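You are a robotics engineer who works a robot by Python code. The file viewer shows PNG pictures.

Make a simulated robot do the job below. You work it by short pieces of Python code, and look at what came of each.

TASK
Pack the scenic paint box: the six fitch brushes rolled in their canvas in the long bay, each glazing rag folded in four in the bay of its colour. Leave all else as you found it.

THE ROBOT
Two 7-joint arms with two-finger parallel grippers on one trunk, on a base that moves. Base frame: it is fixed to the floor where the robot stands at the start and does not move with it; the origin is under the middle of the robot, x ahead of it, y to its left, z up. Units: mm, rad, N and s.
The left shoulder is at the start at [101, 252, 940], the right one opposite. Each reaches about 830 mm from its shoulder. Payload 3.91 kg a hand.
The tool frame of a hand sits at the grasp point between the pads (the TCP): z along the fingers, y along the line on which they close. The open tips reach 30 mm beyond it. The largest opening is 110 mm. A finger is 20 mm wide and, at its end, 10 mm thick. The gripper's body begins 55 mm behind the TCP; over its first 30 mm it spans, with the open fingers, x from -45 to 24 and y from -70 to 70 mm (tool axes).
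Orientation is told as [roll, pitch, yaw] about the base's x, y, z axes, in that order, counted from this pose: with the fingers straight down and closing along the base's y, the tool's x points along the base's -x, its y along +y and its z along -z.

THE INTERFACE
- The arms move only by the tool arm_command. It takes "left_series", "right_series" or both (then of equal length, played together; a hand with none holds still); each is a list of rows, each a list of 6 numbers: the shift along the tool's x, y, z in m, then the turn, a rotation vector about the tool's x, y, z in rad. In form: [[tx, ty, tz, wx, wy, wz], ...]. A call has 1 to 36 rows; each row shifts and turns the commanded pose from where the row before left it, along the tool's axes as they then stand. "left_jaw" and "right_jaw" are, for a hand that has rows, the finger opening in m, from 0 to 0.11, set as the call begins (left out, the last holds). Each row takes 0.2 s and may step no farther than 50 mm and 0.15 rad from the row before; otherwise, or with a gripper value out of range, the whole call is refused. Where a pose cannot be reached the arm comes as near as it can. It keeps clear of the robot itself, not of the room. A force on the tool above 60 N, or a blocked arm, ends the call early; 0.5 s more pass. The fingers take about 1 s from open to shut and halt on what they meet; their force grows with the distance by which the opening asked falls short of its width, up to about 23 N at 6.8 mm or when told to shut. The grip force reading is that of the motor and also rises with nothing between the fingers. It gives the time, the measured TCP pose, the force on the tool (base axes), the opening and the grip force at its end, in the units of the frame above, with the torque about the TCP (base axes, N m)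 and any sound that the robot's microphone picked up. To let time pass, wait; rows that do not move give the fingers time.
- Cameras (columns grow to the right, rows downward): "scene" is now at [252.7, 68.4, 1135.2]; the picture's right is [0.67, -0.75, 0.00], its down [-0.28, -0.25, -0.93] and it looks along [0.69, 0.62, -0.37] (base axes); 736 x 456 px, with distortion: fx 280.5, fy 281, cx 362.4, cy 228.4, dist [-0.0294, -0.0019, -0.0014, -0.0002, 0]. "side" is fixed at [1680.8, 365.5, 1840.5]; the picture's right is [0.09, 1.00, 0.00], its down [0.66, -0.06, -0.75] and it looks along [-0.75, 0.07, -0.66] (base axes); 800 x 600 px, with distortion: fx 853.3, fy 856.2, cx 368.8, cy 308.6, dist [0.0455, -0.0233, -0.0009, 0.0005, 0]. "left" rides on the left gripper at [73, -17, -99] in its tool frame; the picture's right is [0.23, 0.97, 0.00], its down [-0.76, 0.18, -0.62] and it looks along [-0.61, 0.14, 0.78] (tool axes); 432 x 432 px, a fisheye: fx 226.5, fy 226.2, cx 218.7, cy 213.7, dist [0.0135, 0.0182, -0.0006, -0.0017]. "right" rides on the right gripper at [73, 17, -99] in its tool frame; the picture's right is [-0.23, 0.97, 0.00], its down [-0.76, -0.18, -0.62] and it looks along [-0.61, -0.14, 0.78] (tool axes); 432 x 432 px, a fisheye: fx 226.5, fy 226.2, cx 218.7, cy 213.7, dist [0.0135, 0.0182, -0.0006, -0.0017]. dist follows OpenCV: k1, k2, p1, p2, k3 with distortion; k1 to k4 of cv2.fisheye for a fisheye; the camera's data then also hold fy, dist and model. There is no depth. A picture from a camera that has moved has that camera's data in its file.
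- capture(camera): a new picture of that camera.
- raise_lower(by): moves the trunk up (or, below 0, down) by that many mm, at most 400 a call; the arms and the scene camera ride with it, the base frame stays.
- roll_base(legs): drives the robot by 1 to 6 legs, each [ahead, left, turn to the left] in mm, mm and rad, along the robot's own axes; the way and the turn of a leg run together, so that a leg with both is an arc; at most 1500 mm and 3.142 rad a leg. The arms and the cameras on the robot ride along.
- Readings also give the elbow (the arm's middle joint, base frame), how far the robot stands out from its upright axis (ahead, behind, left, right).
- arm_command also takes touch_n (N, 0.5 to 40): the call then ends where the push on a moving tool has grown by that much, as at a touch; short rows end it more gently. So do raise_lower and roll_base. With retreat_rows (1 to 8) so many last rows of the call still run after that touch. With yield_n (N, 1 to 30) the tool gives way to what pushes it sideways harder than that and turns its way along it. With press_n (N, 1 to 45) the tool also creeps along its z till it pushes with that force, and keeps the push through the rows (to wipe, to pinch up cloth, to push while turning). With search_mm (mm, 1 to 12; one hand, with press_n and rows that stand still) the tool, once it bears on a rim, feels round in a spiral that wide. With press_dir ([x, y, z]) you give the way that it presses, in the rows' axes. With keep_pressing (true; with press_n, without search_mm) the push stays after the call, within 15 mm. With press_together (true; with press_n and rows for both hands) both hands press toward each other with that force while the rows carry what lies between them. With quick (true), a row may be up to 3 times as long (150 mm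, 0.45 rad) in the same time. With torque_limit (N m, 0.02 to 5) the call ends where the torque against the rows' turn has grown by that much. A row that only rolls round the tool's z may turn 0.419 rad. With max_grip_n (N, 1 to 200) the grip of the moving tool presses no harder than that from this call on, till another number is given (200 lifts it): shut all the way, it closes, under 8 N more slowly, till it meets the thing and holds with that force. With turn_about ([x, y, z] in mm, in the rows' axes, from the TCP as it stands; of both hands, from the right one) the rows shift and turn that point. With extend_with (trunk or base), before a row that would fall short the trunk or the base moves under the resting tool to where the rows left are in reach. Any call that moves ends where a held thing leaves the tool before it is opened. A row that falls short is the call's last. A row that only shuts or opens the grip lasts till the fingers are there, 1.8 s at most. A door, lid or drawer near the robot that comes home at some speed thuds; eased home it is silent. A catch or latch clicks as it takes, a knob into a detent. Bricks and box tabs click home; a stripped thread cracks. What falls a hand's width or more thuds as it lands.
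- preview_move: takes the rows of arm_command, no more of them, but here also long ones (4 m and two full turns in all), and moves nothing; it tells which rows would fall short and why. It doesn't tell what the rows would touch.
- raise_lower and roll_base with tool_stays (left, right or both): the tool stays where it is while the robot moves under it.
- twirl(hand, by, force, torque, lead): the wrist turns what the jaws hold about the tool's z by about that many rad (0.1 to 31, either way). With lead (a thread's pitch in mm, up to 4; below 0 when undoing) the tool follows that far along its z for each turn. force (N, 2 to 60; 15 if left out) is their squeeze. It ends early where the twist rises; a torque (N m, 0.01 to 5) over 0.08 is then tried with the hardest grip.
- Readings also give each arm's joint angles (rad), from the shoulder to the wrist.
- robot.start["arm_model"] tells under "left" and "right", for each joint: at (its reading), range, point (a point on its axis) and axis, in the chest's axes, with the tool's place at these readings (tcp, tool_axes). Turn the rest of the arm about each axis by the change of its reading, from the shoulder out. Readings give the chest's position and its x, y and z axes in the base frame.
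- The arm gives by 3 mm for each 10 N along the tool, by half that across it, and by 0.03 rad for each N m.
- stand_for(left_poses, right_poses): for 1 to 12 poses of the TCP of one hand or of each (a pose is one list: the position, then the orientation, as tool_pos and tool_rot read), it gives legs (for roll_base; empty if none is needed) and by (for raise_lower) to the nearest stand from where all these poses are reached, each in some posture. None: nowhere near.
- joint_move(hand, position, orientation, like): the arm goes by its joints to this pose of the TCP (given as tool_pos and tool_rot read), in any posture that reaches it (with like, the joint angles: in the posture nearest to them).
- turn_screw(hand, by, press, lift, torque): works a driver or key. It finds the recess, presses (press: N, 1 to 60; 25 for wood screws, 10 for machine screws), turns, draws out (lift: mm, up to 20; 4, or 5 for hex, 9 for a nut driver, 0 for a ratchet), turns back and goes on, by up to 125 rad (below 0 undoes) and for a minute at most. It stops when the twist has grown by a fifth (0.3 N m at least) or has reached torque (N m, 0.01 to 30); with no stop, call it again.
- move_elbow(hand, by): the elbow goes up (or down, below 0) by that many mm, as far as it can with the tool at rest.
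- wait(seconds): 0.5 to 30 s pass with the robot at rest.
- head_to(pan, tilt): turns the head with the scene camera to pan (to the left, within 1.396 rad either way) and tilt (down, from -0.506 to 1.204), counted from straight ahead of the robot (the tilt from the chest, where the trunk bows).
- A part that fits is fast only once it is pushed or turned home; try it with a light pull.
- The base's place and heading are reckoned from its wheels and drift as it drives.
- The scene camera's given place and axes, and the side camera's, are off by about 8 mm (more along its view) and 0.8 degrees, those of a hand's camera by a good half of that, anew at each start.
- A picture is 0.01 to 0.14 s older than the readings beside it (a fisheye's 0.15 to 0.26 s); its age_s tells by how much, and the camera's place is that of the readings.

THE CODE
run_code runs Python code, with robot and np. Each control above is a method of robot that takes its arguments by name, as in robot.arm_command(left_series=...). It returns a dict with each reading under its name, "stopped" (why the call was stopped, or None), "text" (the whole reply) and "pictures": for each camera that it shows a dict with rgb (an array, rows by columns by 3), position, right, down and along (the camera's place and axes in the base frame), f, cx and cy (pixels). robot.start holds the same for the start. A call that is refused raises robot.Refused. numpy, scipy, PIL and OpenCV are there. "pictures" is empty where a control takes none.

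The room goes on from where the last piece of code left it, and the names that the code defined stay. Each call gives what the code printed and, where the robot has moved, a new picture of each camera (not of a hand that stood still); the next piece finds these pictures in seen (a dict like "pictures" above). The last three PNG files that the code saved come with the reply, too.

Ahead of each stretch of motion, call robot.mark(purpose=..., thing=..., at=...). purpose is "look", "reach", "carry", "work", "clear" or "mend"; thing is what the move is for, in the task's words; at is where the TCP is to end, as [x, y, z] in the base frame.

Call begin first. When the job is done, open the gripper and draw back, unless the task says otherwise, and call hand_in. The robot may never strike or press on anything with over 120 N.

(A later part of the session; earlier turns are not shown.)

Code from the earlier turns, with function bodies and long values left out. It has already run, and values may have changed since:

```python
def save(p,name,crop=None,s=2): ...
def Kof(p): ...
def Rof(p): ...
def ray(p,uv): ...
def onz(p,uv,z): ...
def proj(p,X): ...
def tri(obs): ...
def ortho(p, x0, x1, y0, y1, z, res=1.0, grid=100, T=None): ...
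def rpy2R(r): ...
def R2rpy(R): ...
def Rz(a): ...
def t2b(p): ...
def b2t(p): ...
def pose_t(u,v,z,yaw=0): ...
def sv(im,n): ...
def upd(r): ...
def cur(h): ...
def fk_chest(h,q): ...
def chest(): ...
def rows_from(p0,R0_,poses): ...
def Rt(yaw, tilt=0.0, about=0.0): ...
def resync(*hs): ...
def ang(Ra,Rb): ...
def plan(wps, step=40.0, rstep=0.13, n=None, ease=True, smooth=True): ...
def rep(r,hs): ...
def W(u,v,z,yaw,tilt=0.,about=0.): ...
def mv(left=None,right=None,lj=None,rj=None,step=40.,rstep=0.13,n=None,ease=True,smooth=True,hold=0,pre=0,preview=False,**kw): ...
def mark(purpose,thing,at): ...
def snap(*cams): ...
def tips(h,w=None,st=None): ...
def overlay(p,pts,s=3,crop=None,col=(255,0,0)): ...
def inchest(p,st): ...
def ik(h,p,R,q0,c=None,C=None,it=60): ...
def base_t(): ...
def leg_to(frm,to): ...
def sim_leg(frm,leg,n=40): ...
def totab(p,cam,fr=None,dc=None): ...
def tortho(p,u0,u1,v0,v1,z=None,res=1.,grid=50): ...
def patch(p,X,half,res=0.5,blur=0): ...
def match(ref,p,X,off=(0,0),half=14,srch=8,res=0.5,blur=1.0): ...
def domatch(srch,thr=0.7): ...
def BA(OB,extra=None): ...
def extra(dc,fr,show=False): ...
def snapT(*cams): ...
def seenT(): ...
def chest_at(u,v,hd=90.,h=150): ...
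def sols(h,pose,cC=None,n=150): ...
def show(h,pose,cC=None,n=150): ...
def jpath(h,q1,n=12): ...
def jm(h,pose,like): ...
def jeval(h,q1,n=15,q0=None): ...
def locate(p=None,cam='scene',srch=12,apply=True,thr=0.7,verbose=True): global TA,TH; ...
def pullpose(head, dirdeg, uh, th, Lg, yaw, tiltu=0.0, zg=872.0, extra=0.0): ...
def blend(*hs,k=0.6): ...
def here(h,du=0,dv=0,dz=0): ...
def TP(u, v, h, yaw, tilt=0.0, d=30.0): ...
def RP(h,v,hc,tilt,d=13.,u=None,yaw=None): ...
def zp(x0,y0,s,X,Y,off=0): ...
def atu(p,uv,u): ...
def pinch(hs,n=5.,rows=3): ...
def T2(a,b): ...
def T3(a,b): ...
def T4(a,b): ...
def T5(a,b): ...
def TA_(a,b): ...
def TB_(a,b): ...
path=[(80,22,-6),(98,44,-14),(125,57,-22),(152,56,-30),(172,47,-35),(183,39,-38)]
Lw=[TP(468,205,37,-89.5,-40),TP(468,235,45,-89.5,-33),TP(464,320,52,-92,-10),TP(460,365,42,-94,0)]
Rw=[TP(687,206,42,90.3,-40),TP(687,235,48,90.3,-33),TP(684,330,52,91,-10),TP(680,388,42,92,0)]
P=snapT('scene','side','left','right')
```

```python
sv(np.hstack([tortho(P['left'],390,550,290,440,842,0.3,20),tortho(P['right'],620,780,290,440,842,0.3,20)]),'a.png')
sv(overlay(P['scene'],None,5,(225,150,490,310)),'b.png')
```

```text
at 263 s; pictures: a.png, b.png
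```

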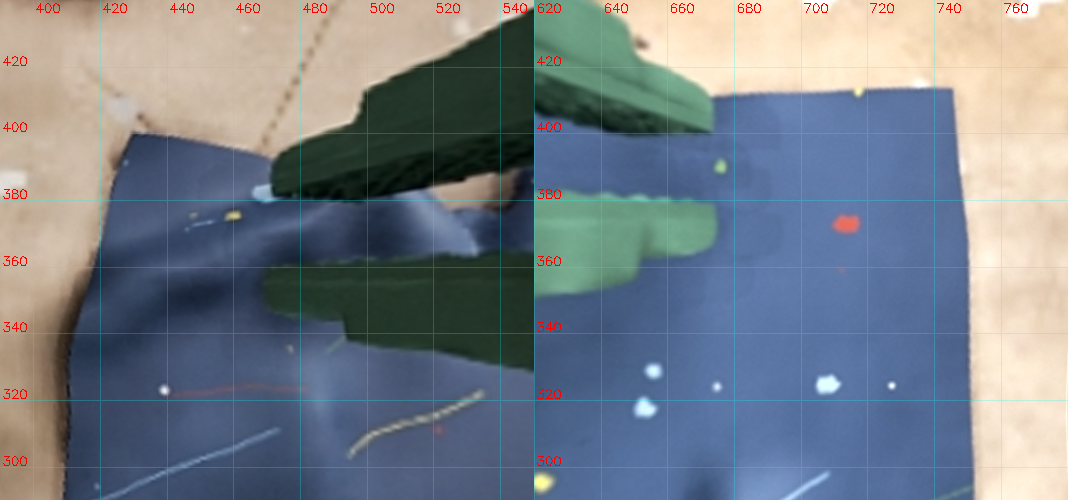

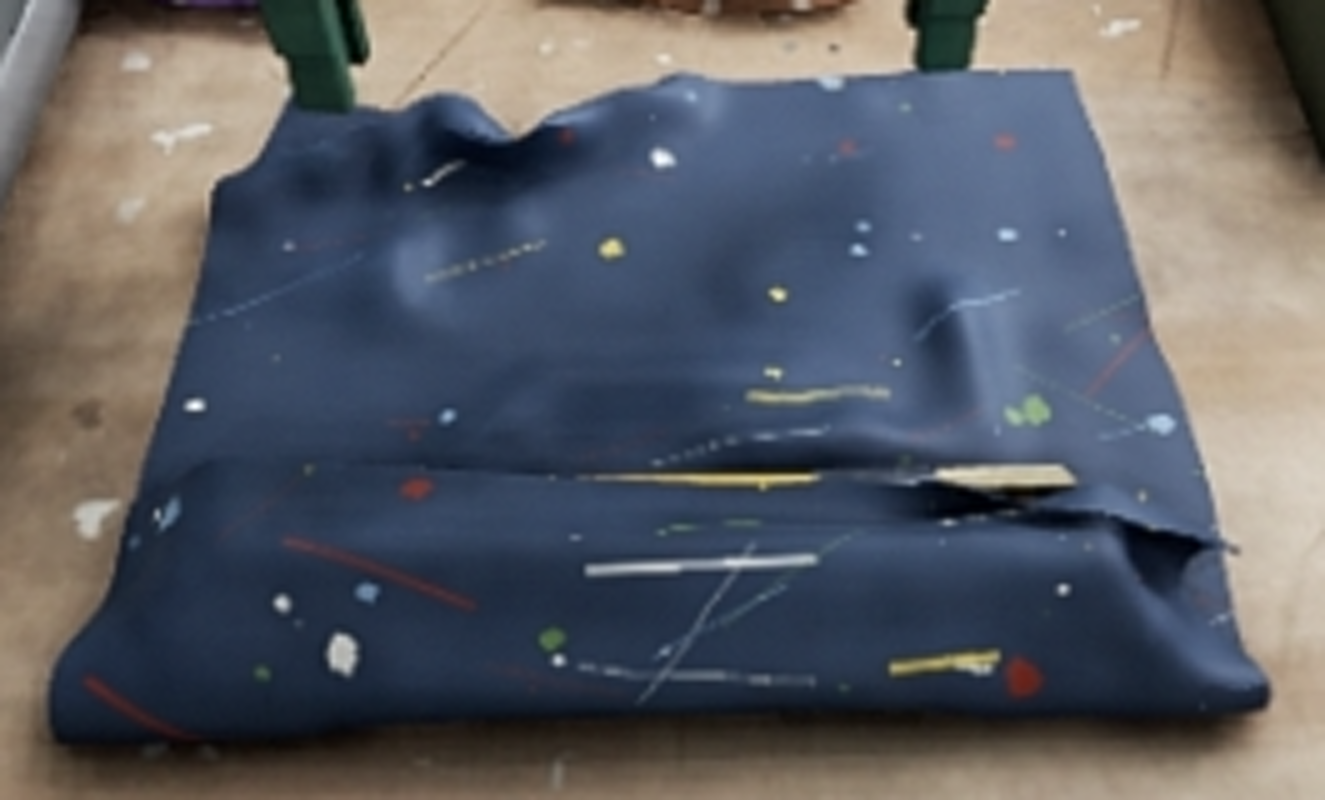

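```python
blend('left','right',k=0.7)
Lw=[TP(462,374,18,-98,0),TP(463,375.5,3,-99,0)];Rw=[TP(688,391,18,92,0),TP(691,392.5,2.5,92,0)]
r=mv(left=Lw,right=Rw,lj=42,rj=42,step=14)
mark('work','far edge of the canvas',[691,392,871])
r=pinch(['left','right'],5)
P=snapT('scene','side','left','right')
sv(tortho(P['scene'],350,850,50,500,850,0.5),'a.png')
```

```text
t=264.1 stopped=None
 left T[462.5 375.9 873.1] err [-0.5  0.4  0.1] 0.008 F[ 0.   0.  -0.4] w=41.7 g=0.1 q=[ 2.18  0.33 -1.78  1.24  1.7  -1.41 -0.83] elb=[ 240.7  162.9 1106.4]
 right T[690.4 393.1 873. ] err [-0.6  0.6  0.5] 0.004 F[-0.  -0.8 -0.1] w=41.5 g=0.0 q=[ 2.17  0.29 -1.79  1.13  1.72 -1.42 -0.79] elb=[ 891.   160.8 1103.3]
  > left joints allow a turn about the tool's z of: [2.094, -3.84]
  > right joints allow a turn about the tool's z of: [3.84, -2.094]
t=264.9 stopped=None
 left T[462.4 377.2 870.8] err [-0.6  1.7 -2.2] 0.009 F[-0.2  0.1  6.6] w=41.7 g=0.1 q=[ 2.17  0.33 -1.78  1.23  1.7  -1.41 -0.83] elb=[ 238.4  162.1 1103.5]
 right T[690.3 393.  872.5] err [-0.7  0.5  0. ] 0.005 F[0.5 0.6 5. ] w=41.4 g=0.1 q=[ 2.17  0.28 -1.79  1.13  1.71 -1.42 -0.79] elb=[ 890.7  161.4 1102.8]
  > left joints allow a turn about the tool's z of: [2.094, -3.84]
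  > right joints allow a turn about the tool's z of: [3.84, -2.094]
  resync left
  resync right
t=266.8 stopped=None
 left T[462.  376.6 871.9] err [-0.4 -0.6  1.1] 0.003 F[-1.3 -1.2  5.5] w=8.6 g=18.4 q=[ 2.17  0.33 -1.78  1.24  1.7  -1.41 -0.83] elb=[ 238.4  162.1 1103.5]
 right T[690.  393.3 872.5] err [-0.2  0.3  0. ] 0.005 F[0.1 0.2 5.4] w=2.1 g=23.0 q=[ 2.17  0.28 -1.78  1.12  1.71 -1.42 -0.79] elb=[ 892.4  163.5 1104.9]
  > left joints allow a turn about the tool's z of: [2.094, -3.84]
  > right joints allow a turn about the tool's z of: [3.84, -2.094]
  resync left
  resync right
at 267 s; pictures: scene, right, left, side, a.png
```

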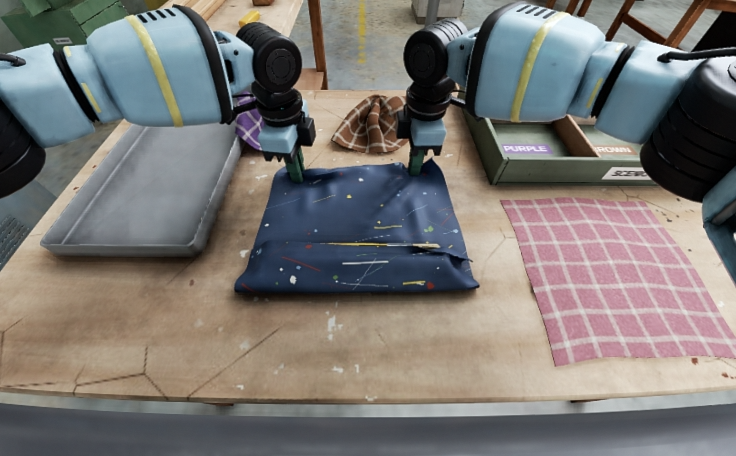

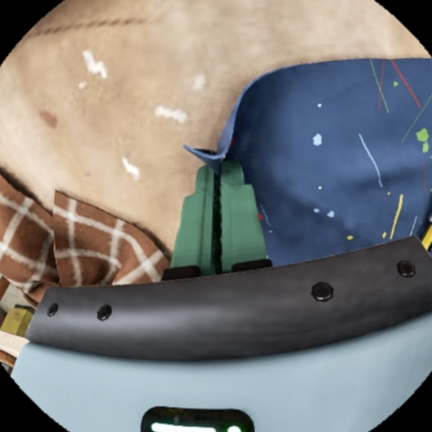

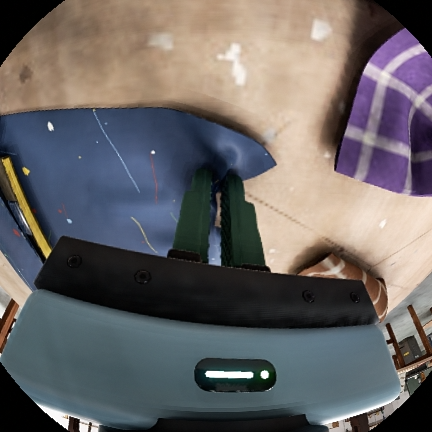

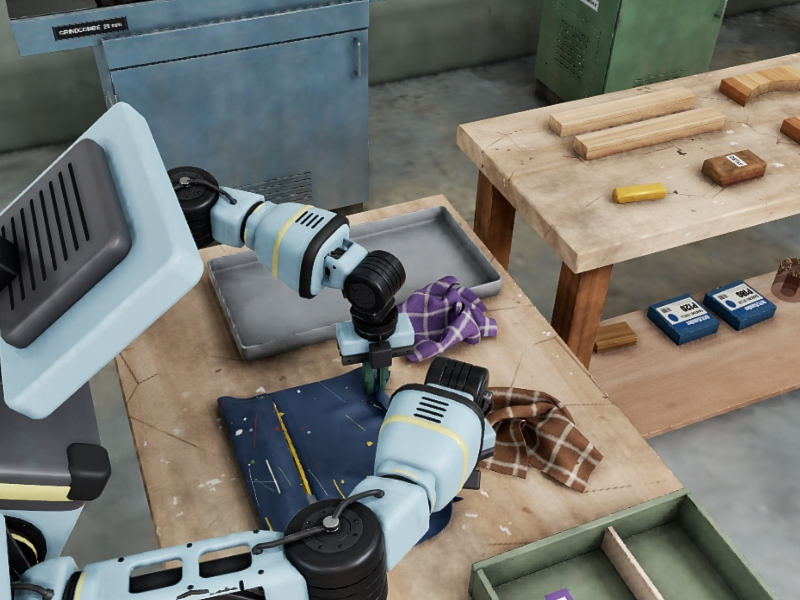

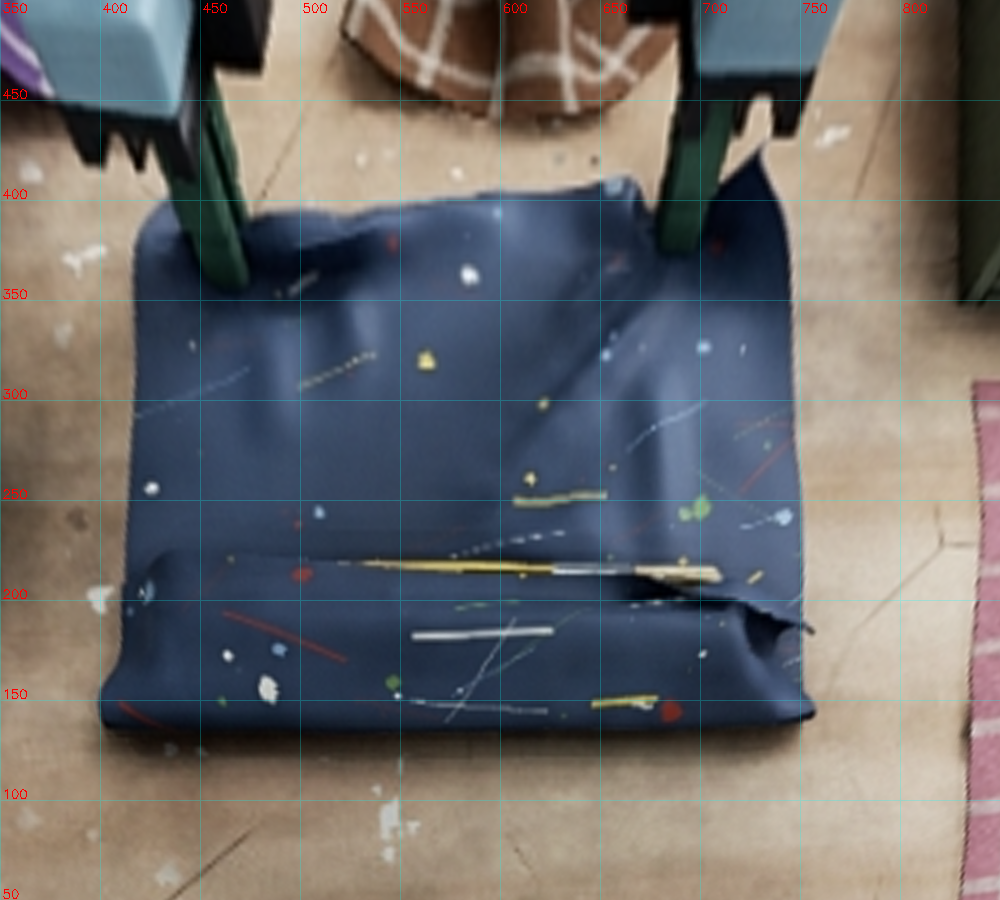

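```python
mark('work','canvas round the brushes',[694,375,930])
Lw=[TP(461,375,20,-98),TP(455,362,60,-94,3)];Rw=[TP(690,391,20,92),TP(693,378,60,92,3)]
r=mv(left=Lw,right=Rw,step=16)
P=snapT('scene','side','left','right')
sv(overlay(P['scene'],None,4,(210,110,510,320)),'b.png')
```

```text
t=268.1 stopped=None
 left T[456.1 360.1 929.1] err [ 1.1 -0.3 -0.9] 0.003 F[ 0.7 -0.1 -1.1] w=2.8 g=5.2 q=[ 2.27  0.4  -1.74  1.39  1.69 -1.48 -0.67] elb=[ 219.2  154.2 1133.5]
 right T[693.3 375.6 925.7] err [ 0.3 -0.9 -4.3] 0.005 F[-0.1 -0.5 -0.4] w=2.1 g=23.0 q=[ 2.26  0.36 -1.74  1.29  1.7  -1.48 -0.7 ] elb=[ 916.2  151.9 1131.8]
  > left joints allow a turn about the tool's z of: [2.269, -3.665]
  > right joints allow a turn about the tool's z of: [3.665, -2.269]
at 268 s; pictures: scene, right, left, side, b.png
```

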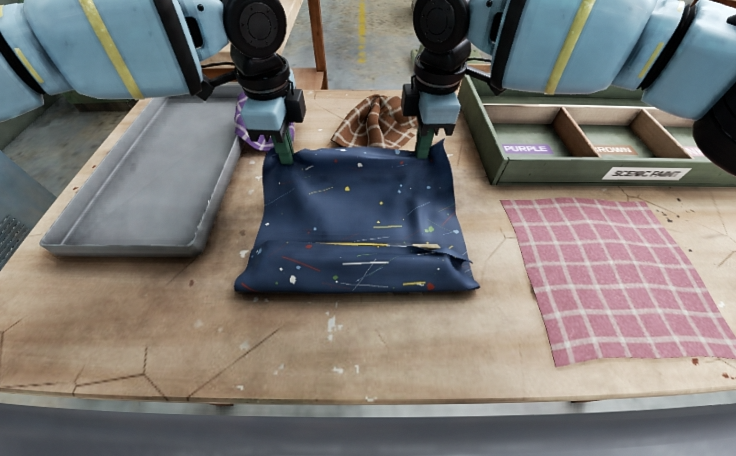

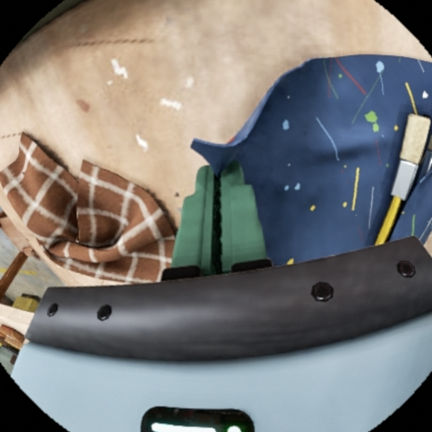

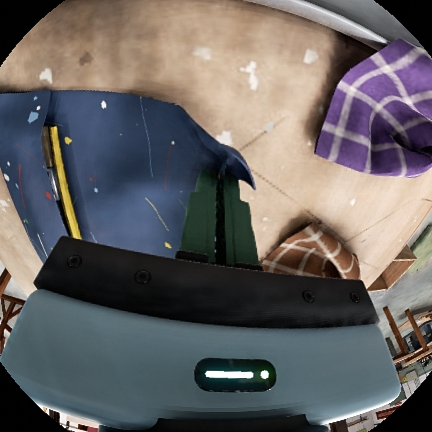

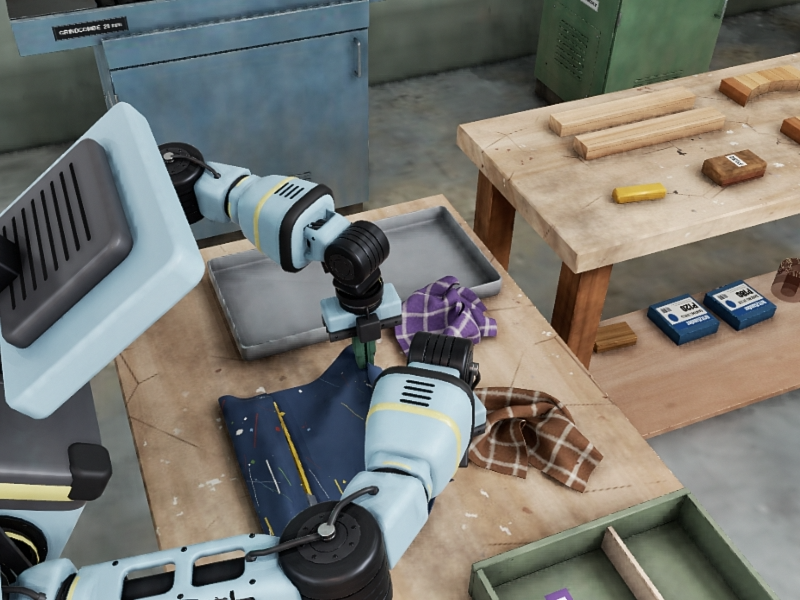

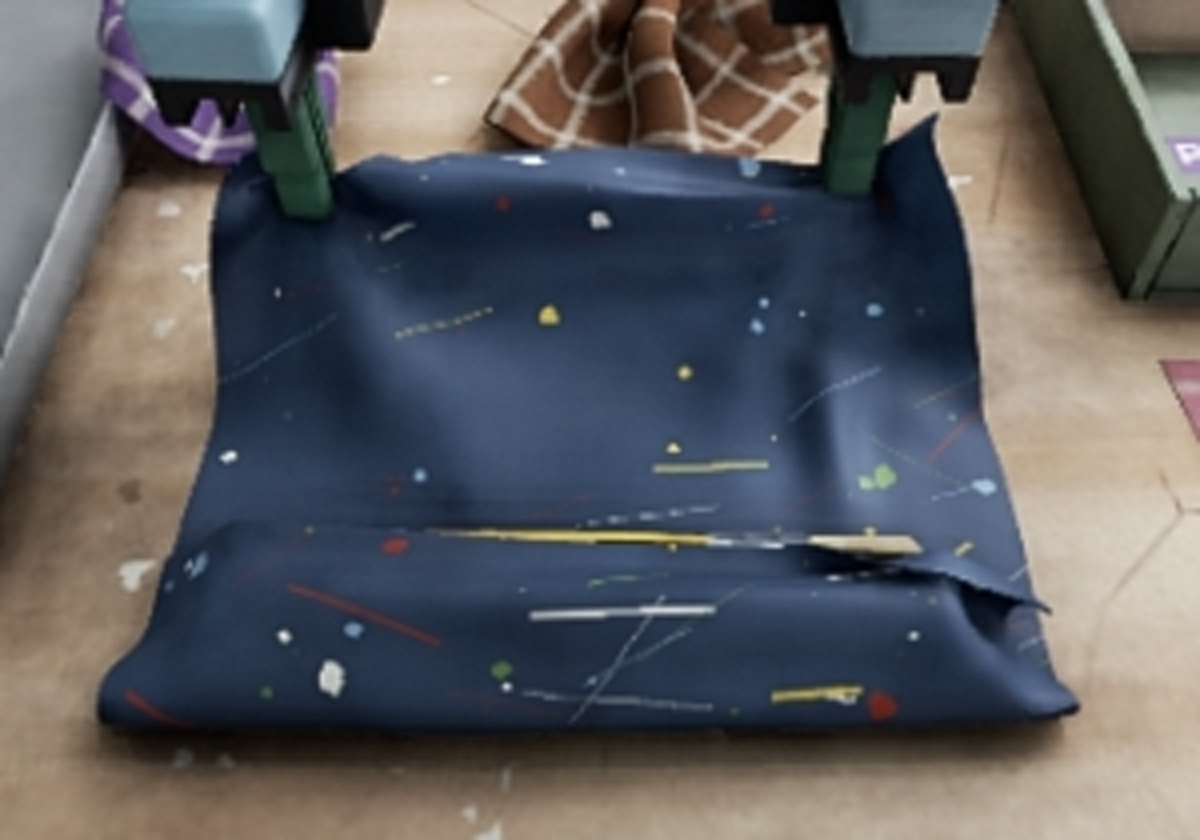

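```python
blend('left','right',k=0.7)
def arcpts(R):
    o=[]
    for a in(40,65,90): o.append((205+R*np.cos(np.radians(a)),4+R*np.sin(np.radians(a))))
    for a in(115,138,158): o.append((204+(R-22)*np.cos(np.radians(a)),24+(R-22)*np.sin(np.radians(a))))
    return o
pl=arcpts(168)+[(64,36),(64,12)];pr=arcpts(187)+[(52,38),(54,12)]
tl=[3,3,3,0,-4,-7,-8,-8]
Lw=[TP(u,v,h,y,t) for (v,h),t,u,y in zip(pl,tl,[451,449,448,448,448,448,448,448],[-92,-91,-90,-90,-90,-90,-90,-90])]
Rw=[TP(u,v,h,y,t) for (v,h),t,u,y in zip(pr,tl,[695,696,697,697,697,697,697,697],[91,91,90,90,90,90,90,90])]
print(np.round(pl),np.round(pr))
mv(left=Lw,right=Rw,step=28,preview=True)
```

```text
[[334. 112.]
 [276. 156.]
 [205. 172.]
 [142. 156.]
 [ 96. 122.]
 [ 69.  79.]
 [ 64.  36.]
 [ 64.  12.]] [[348. 124.]
 [284. 173.]
 [205. 191.]
 [134. 174.]
 [ 81. 134.]
 [ 51.  86.]
 [ 52.  38.]
 [ 54.  12.]]
19 rows: every row is in reach
at 268 s; pictures: scene, side
```

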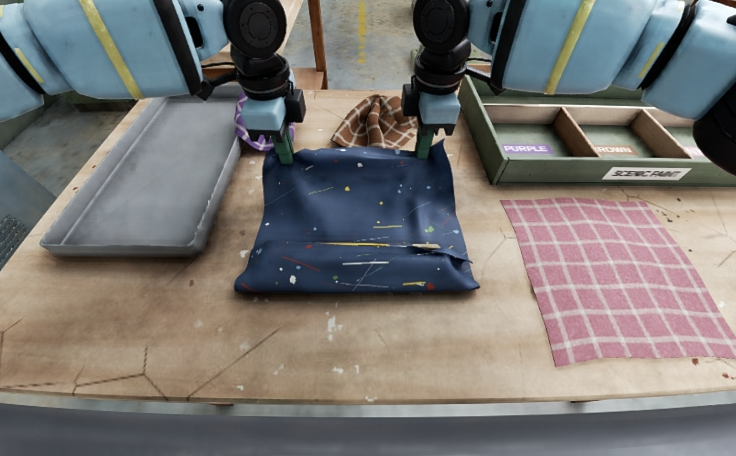

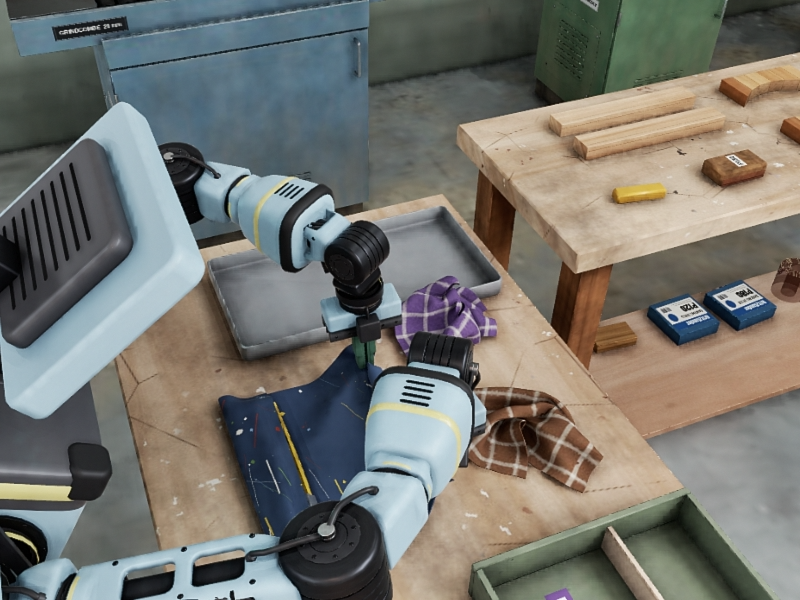

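```python
mark('work','canvas round the brushes',[697,58,882])
r=mv(left=Lw[:3],right=Rw[:3],step=28)
P=snapT('scene','side','left','right')
```

```text
t=270.7 stopped=None
 left T[ 448.5  202.5 1041.2] err [ 0.5 -0.9 -0.8] 0.008 F[ 2.6  0.3 -0.1] w=3.2 g=6.4 q=[ 2.54  0.62 -1.62  1.98  1.92 -1.6  -0.2 ] elb=[ 154.9  103.7 1205. ]
 right T[ 695.3  201.5 1060.6] err [-1.7 -1.9 -0.4] 0.009 F[-2.2  0.8 -0.9] w=2.1 g=23.1 q=[ 2.58  0.6  -1.61  1.94  1.96 -1.62 -0.23] elb=[ 984.4   96.2 1214.5]
  > left joints allow a turn about the tool's z of: [2.793, -3.316]
  > right joints allow a turn about the tool's z of: [3.316, -2.793]
at 271 s; pictures: scene, right, left, side
```

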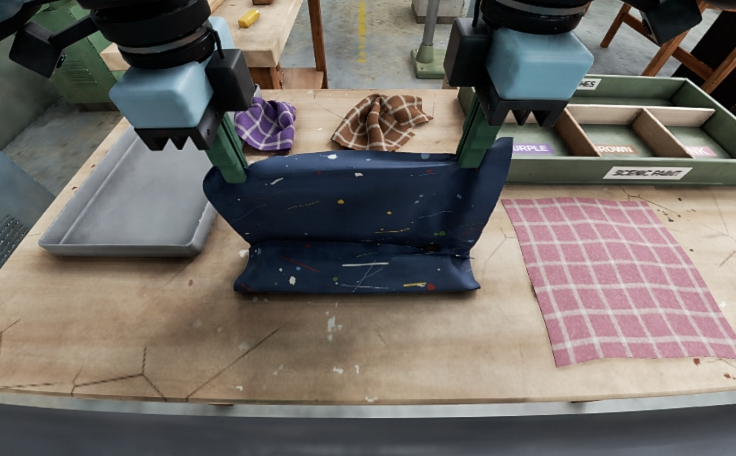

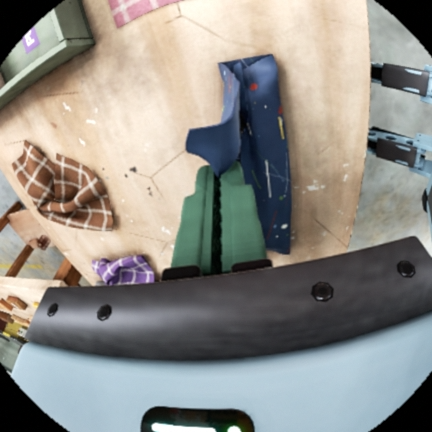

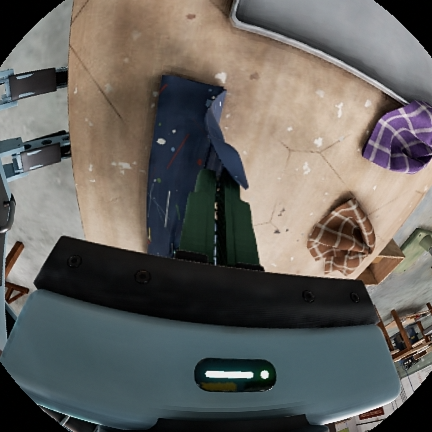

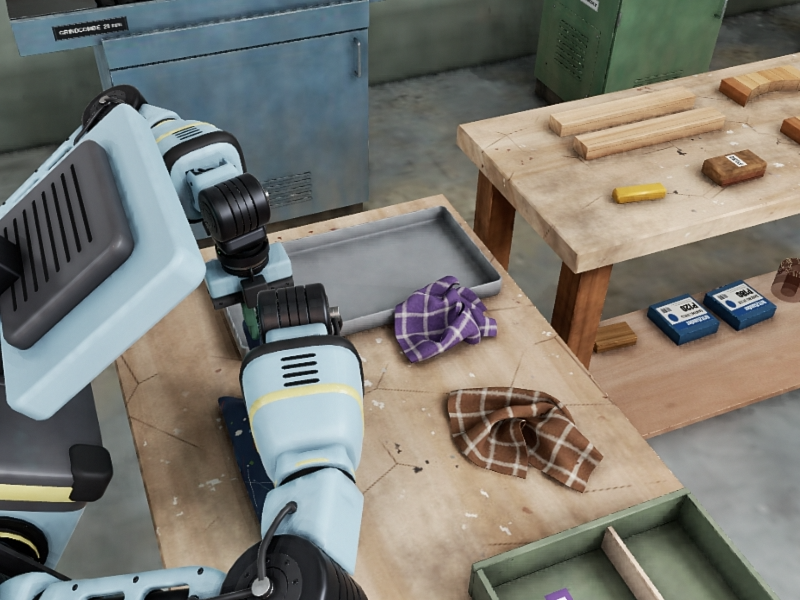

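```python
sv(np.hstack([overlay(P['left'],None,5,(130,55,270,215)),overlay(P['right'],None,5,(170,35,310,195))]),'a.png')
```

```text
at 271 s; pictures: a.png
```

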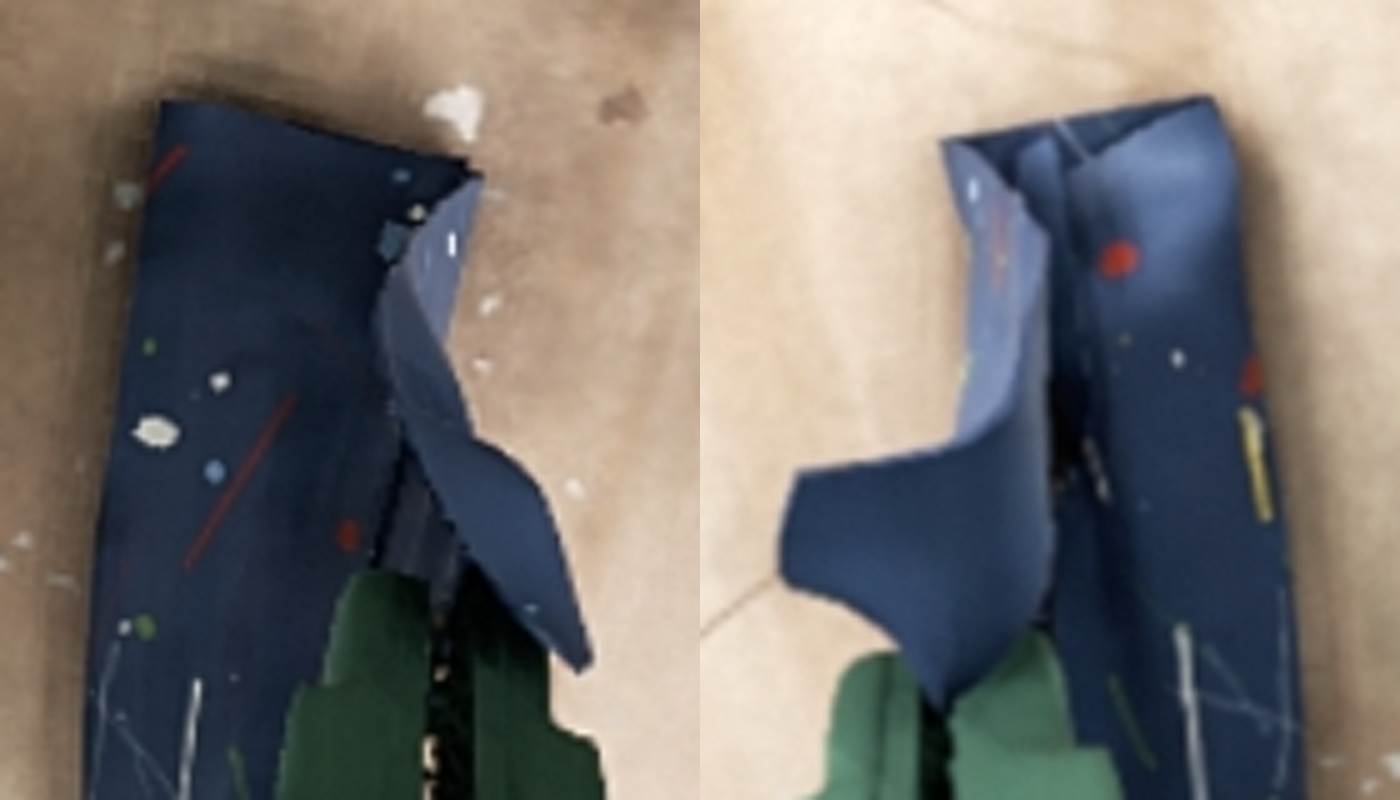

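```python
Lw2=[TP(451,v,h,-90,t) for (v,h),t in zip(pl[3:],tl[3:])]
Rw2=[TP(696,v,h,90,t) for (v,h),t in zip(pr[3:],tl[3:])]
r=mv(left=Lw2,right=Rw2,step=26)
P=snapT('scene','side','left','right')
sv(overlay(P['scene'],None,4,(210,180,510,390)),'b.png')
```

```text
t=273.7 stopped=None
 left T[452.4  66.7 880.3] err [ 1.4 -1.4 -1.4] 0.003 F[-0.  -1.   3.1] w=3.8 g=6.8 q=[ 2.29  0.62 -1.82  2.4   1.71 -1.34  0.17] elb=[ 150.6  125.  1131.9]
 right T[693.4  58.7 880.6] err [-2.6  0.5 -1.1] 0.009 F[-0.5  0.3  1. ] w=2.1 g=23.4 q=[ 2.31  0.6  -1.84  2.43  1.7  -1.31  0.2 ] elb=[ 990.6  120.  1137.1]
  > left joints allow a turn about the tool's z of: [3.142, -2.793]
  > right joints allow a turn about the tool's z of: [2.793, -3.142]
at 274 s; pictures: scene, right, left, side, b.png
```

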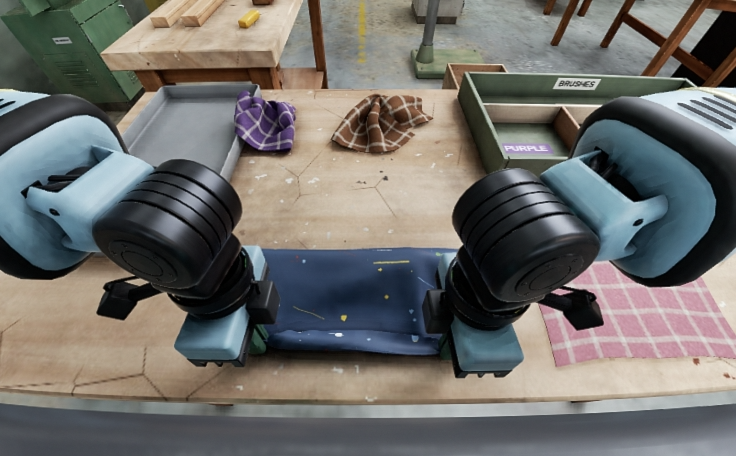

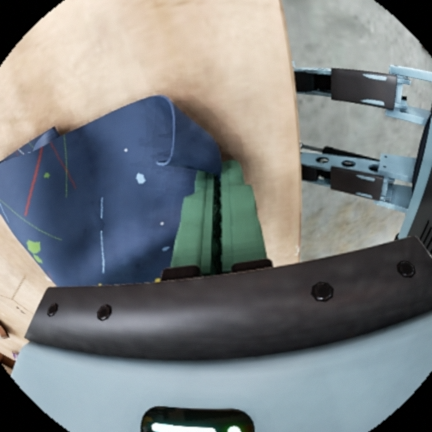

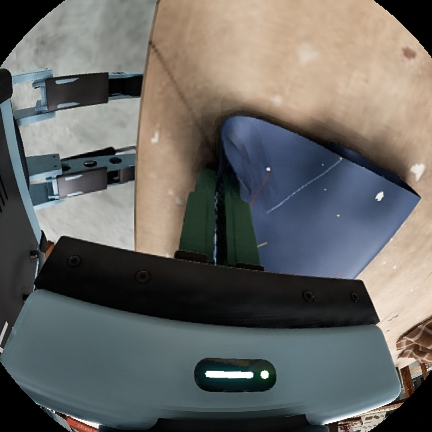

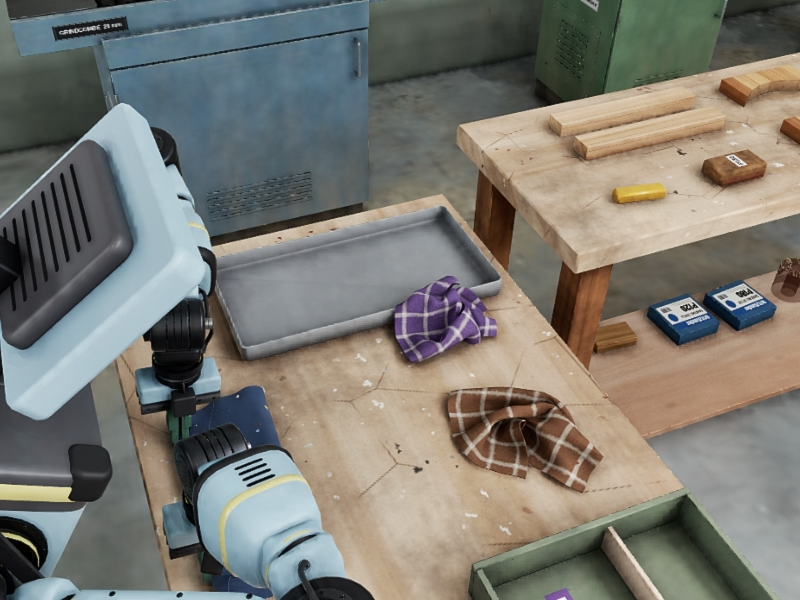

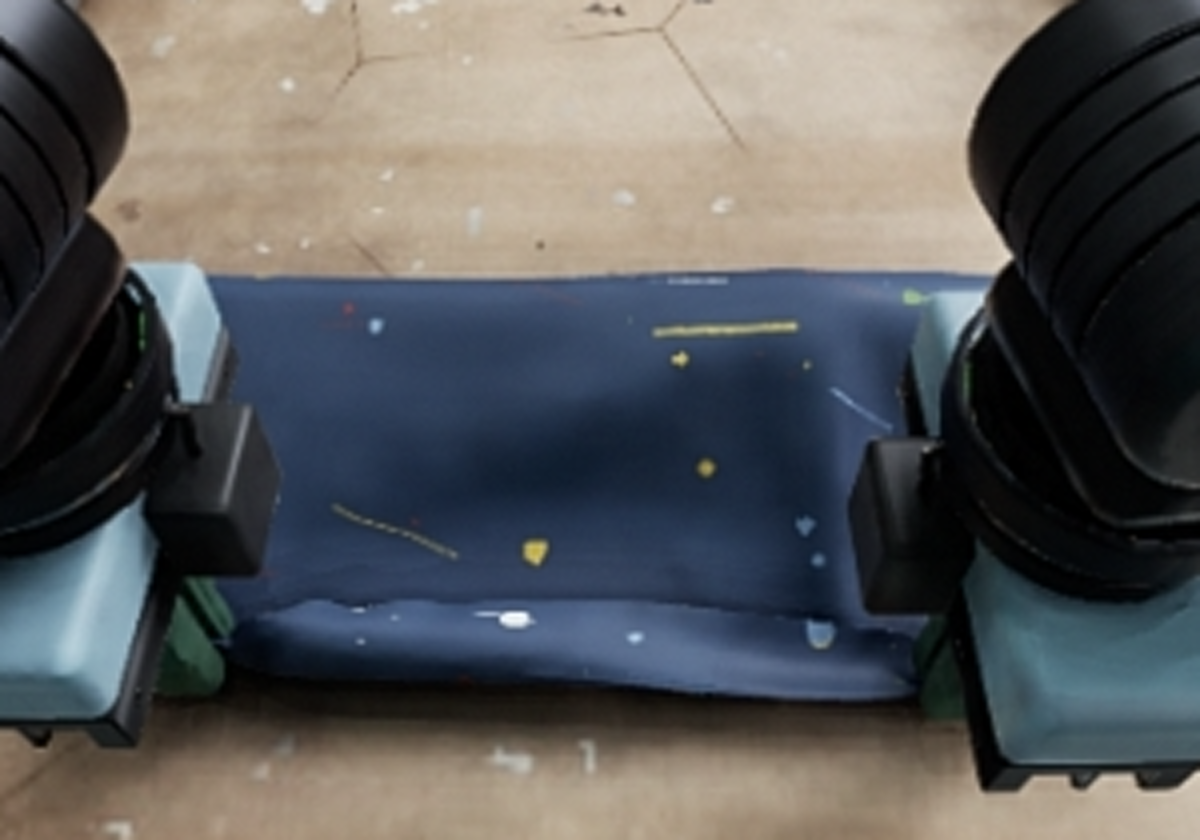

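```python
blend('left','right',k=0.5)
Lw=[TP(452,50,14,-90,-12),TP(453,36,24,-90,-15),TP(460,40,60,-90,-15),TP(482,120,78,-90,-5),TP(490,168,62,-90,0)]
Rw=[TP(695,42,14,90,-12),TP(694,30,24,90,-15),TP(688,36,60,90,-15),TP(668,120,78,90,-5),TP(662,168,62,90,0)]
mv(left=Lw,right=Rw,step=22,preview=True)
mark('clear','far edge of the canvas',[662,168,932])
r=mv(left=Lw,right=Rw,lj=16,rj=16,step=22,pre=2)
P=snapT('scene','side','left','right')
sv(overlay(P['scene'],None,4,(210,180,510,410)),'b.png')
```

```text
10 rows: every row is in reach
t=277.8 stopped=None
 left T[490.1 168.4 931.9] err [ 0.1  0.4 -0.1] 0.003 F[-0.3  0.4 -0.1] w=15.5 g=0.1 q=[ 2.38  0.51 -1.75  2.1   1.75 -1.42 -0.01] elb=[ 186.3  134.9 1166.1]
 right T[661.8 166.6 930.1] err [-0.2 -1.4 -1.9] 0.002 F[-0.5  0.9  0. ] w=16.5 g=0.2 q=[ 2.39  0.51 -1.77  2.1   1.76 -1.4  -0.03] elb=[ 965.   129.7 1166. ]
  > left joints allow a turn about the tool's z of: [2.967, -3.316]
  > right joints allow a turn about the tool's z of: [3.316, -2.967]
at 278 s; pictures: scene, right, left, side, b.png
```

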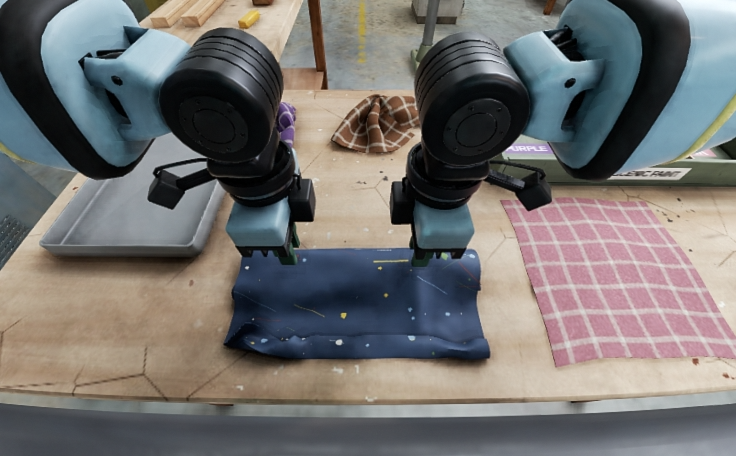

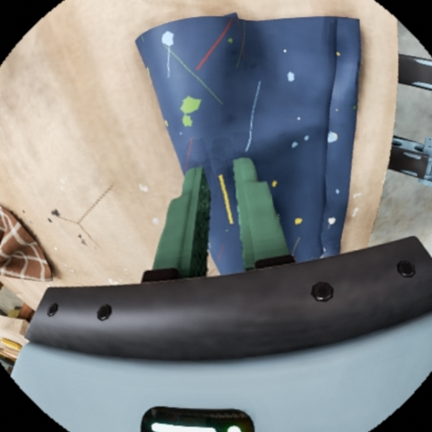

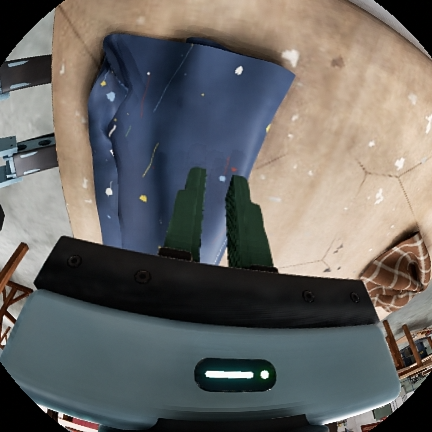

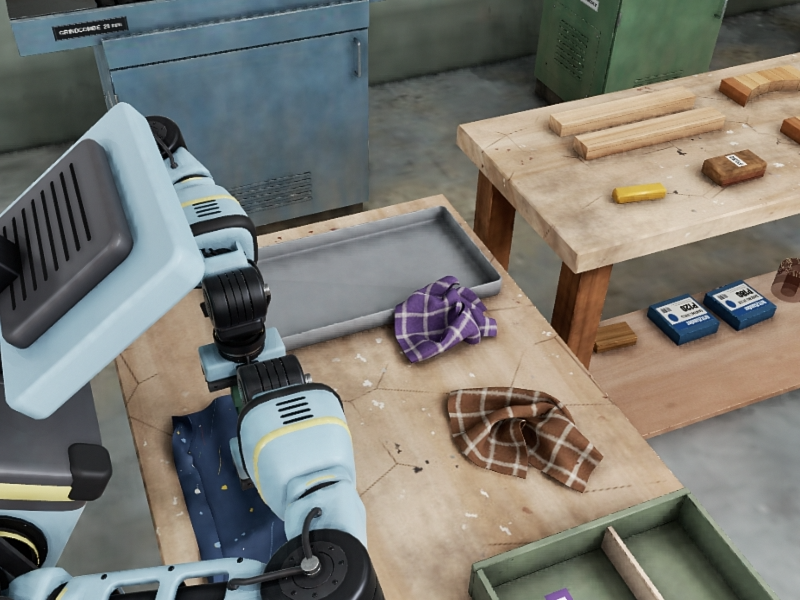

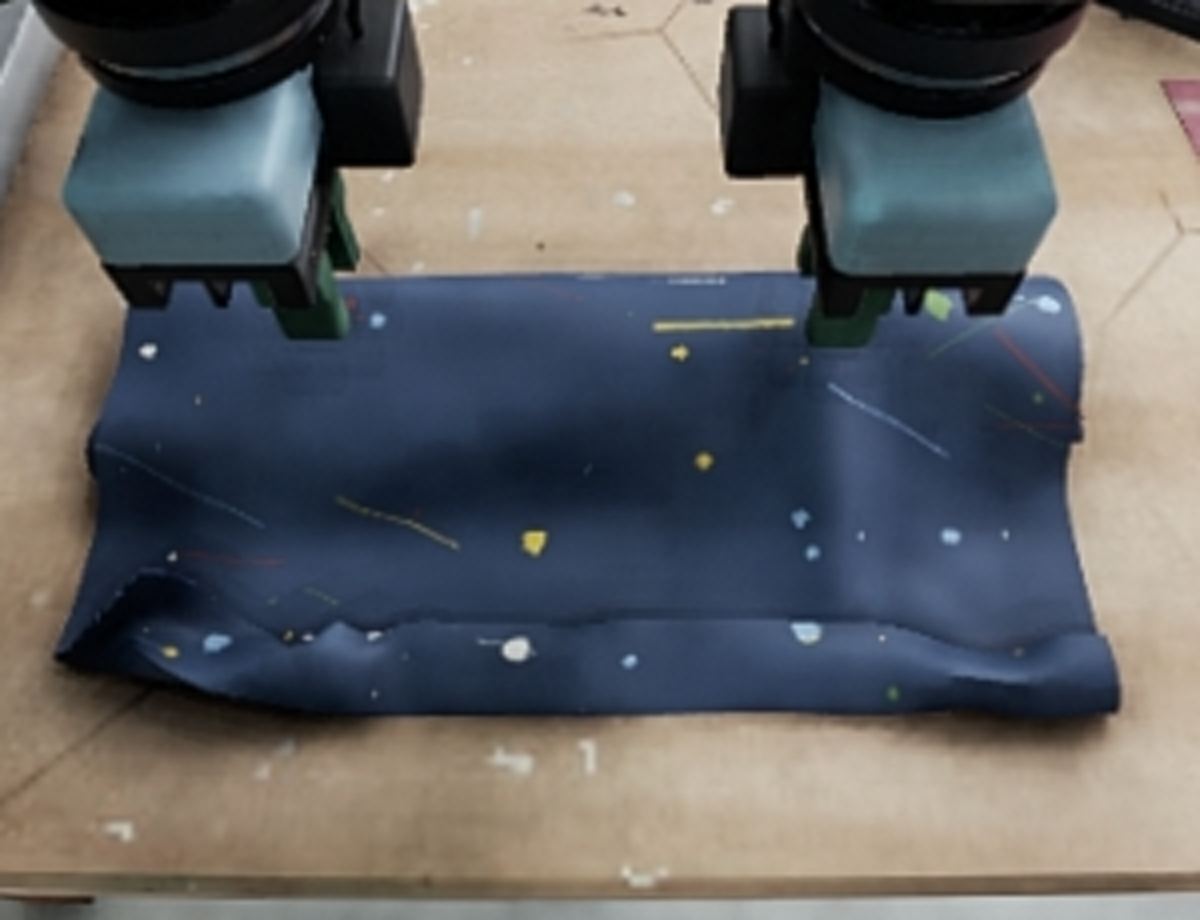

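```python
sv(np.hstack([tortho(P['left'],380,560,20,240,852,0.3,20),tortho(P['right'],600,780,20,240,852,0.3,20)]),'a.png')
sv(tortho(P['scene'],380,780,20,240,852,0.35,20),'b.png')
```

```text
at 278 s; pictures: a.png, b.png
```

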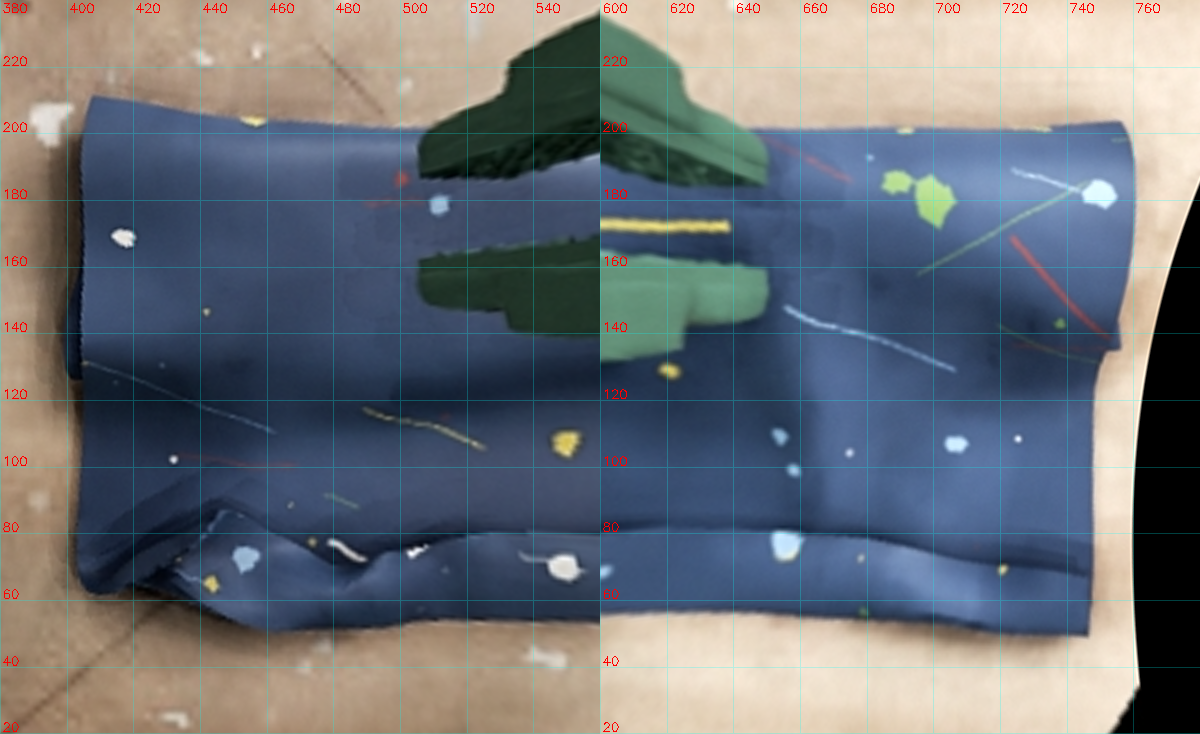

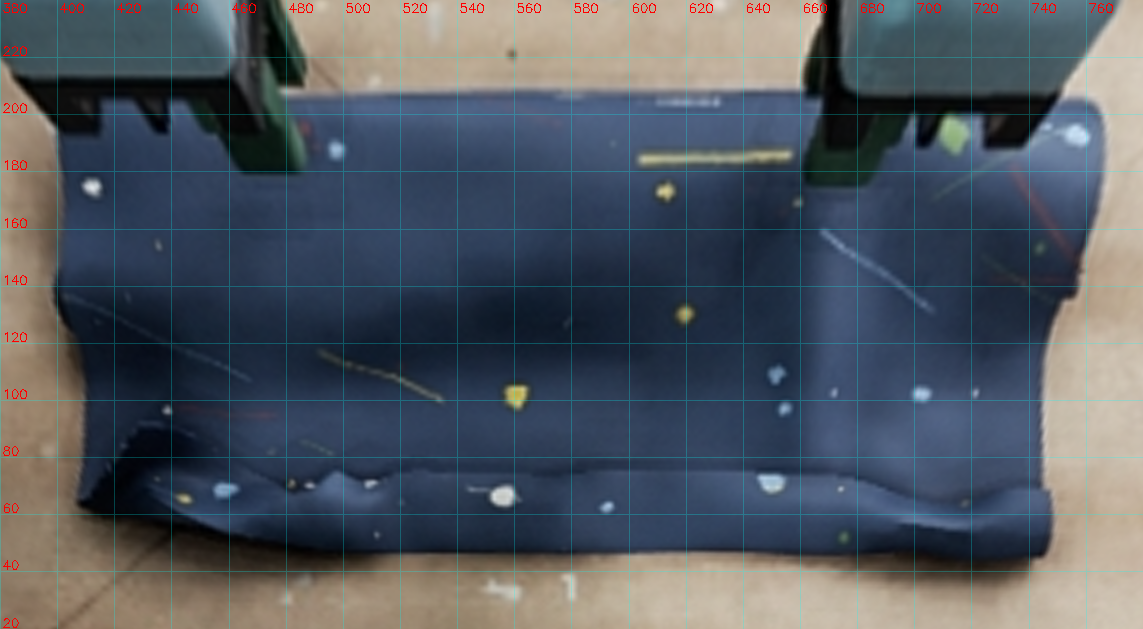

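```python
blend('left','right',k=0.8)
mark('reach','the roll of brushes',[662,166,874])
Lw=[TP(492,165.5,40,-90),TP(492,165.5,4,-90)];Rw=[TP(662,166.5,40,90),TP(662,166.5,4,90)]
r=mv(left=Lw,right=Rw,lj=86,rj=86,step=12,pre=2)
P0=snapT('scene','left','right')
mark('work','the roll of brushes',[662,166,874])
r=mv(left=[],right=[],hold=6,lj=48,rj=48,max_grip_n=3)
P=snapT('scene','side','left','right')
sv(np.vstack([overlay(P0['scene'],None,3,(210,220,510,390)),overlay(P['scene'],None,3,(210,220,510,390))]),'b.png')
```

```text
t=280.5 stopped=None
 left T[491.2 166.1 872.3] err [-0.8  0.6 -1.7] 0.001 F[-0.8  0.5  0.5] w=86.4 g=0.0 q=[ 2.29  0.49 -1.84  2.11  1.62 -1.33  0.02] elb=[ 191.8  142.2 1136.6]
 right T[661.7 167.3 874.8] err [-0.3  0.8  0.8] 0.004 F[-0.  -0.7  1.1] w=85.8 g=0.2 q=[ 2.29  0.5  -1.84  2.11  1.62 -1.34  0.  ] elb=[ 957.3  136.9 1133.5]
  > left joints allow a turn about the tool's z of: [2.967, -2.967]
  > right joints allow a turn about the tool's z of: [2.967, -2.967]
t=283.6 stopped=None
 left T[491.2 167.4 873.2] err [-0.8  1.9 -0.8] 0.005 F[ 0.1 -0.4  1.7] w=64.8 g=3.5 q=[ 2.29  0.49 -1.84  2.1   1.62 -1.34  0.02] elb=[ 191.8  142.2 1136.6]
 right T[661.8 167.3 874.8] err [-0.2  0.8  0.8] 0.003 F[ 0.6 -0.9  1.1] w=63.0 g=2.8 q=[ 2.29  0.5  -1.84  2.1   1.62 -1.34  0.  ] elb=[ 957.3  136.9 1133.5]
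  > left joints allow a turn about the tool's z of: [2.967, -2.967]
  > right joints allow a turn about the tool's z of: [2.967, -2.967]
at 284 s; pictures: scene, right, left, side, b.png
```

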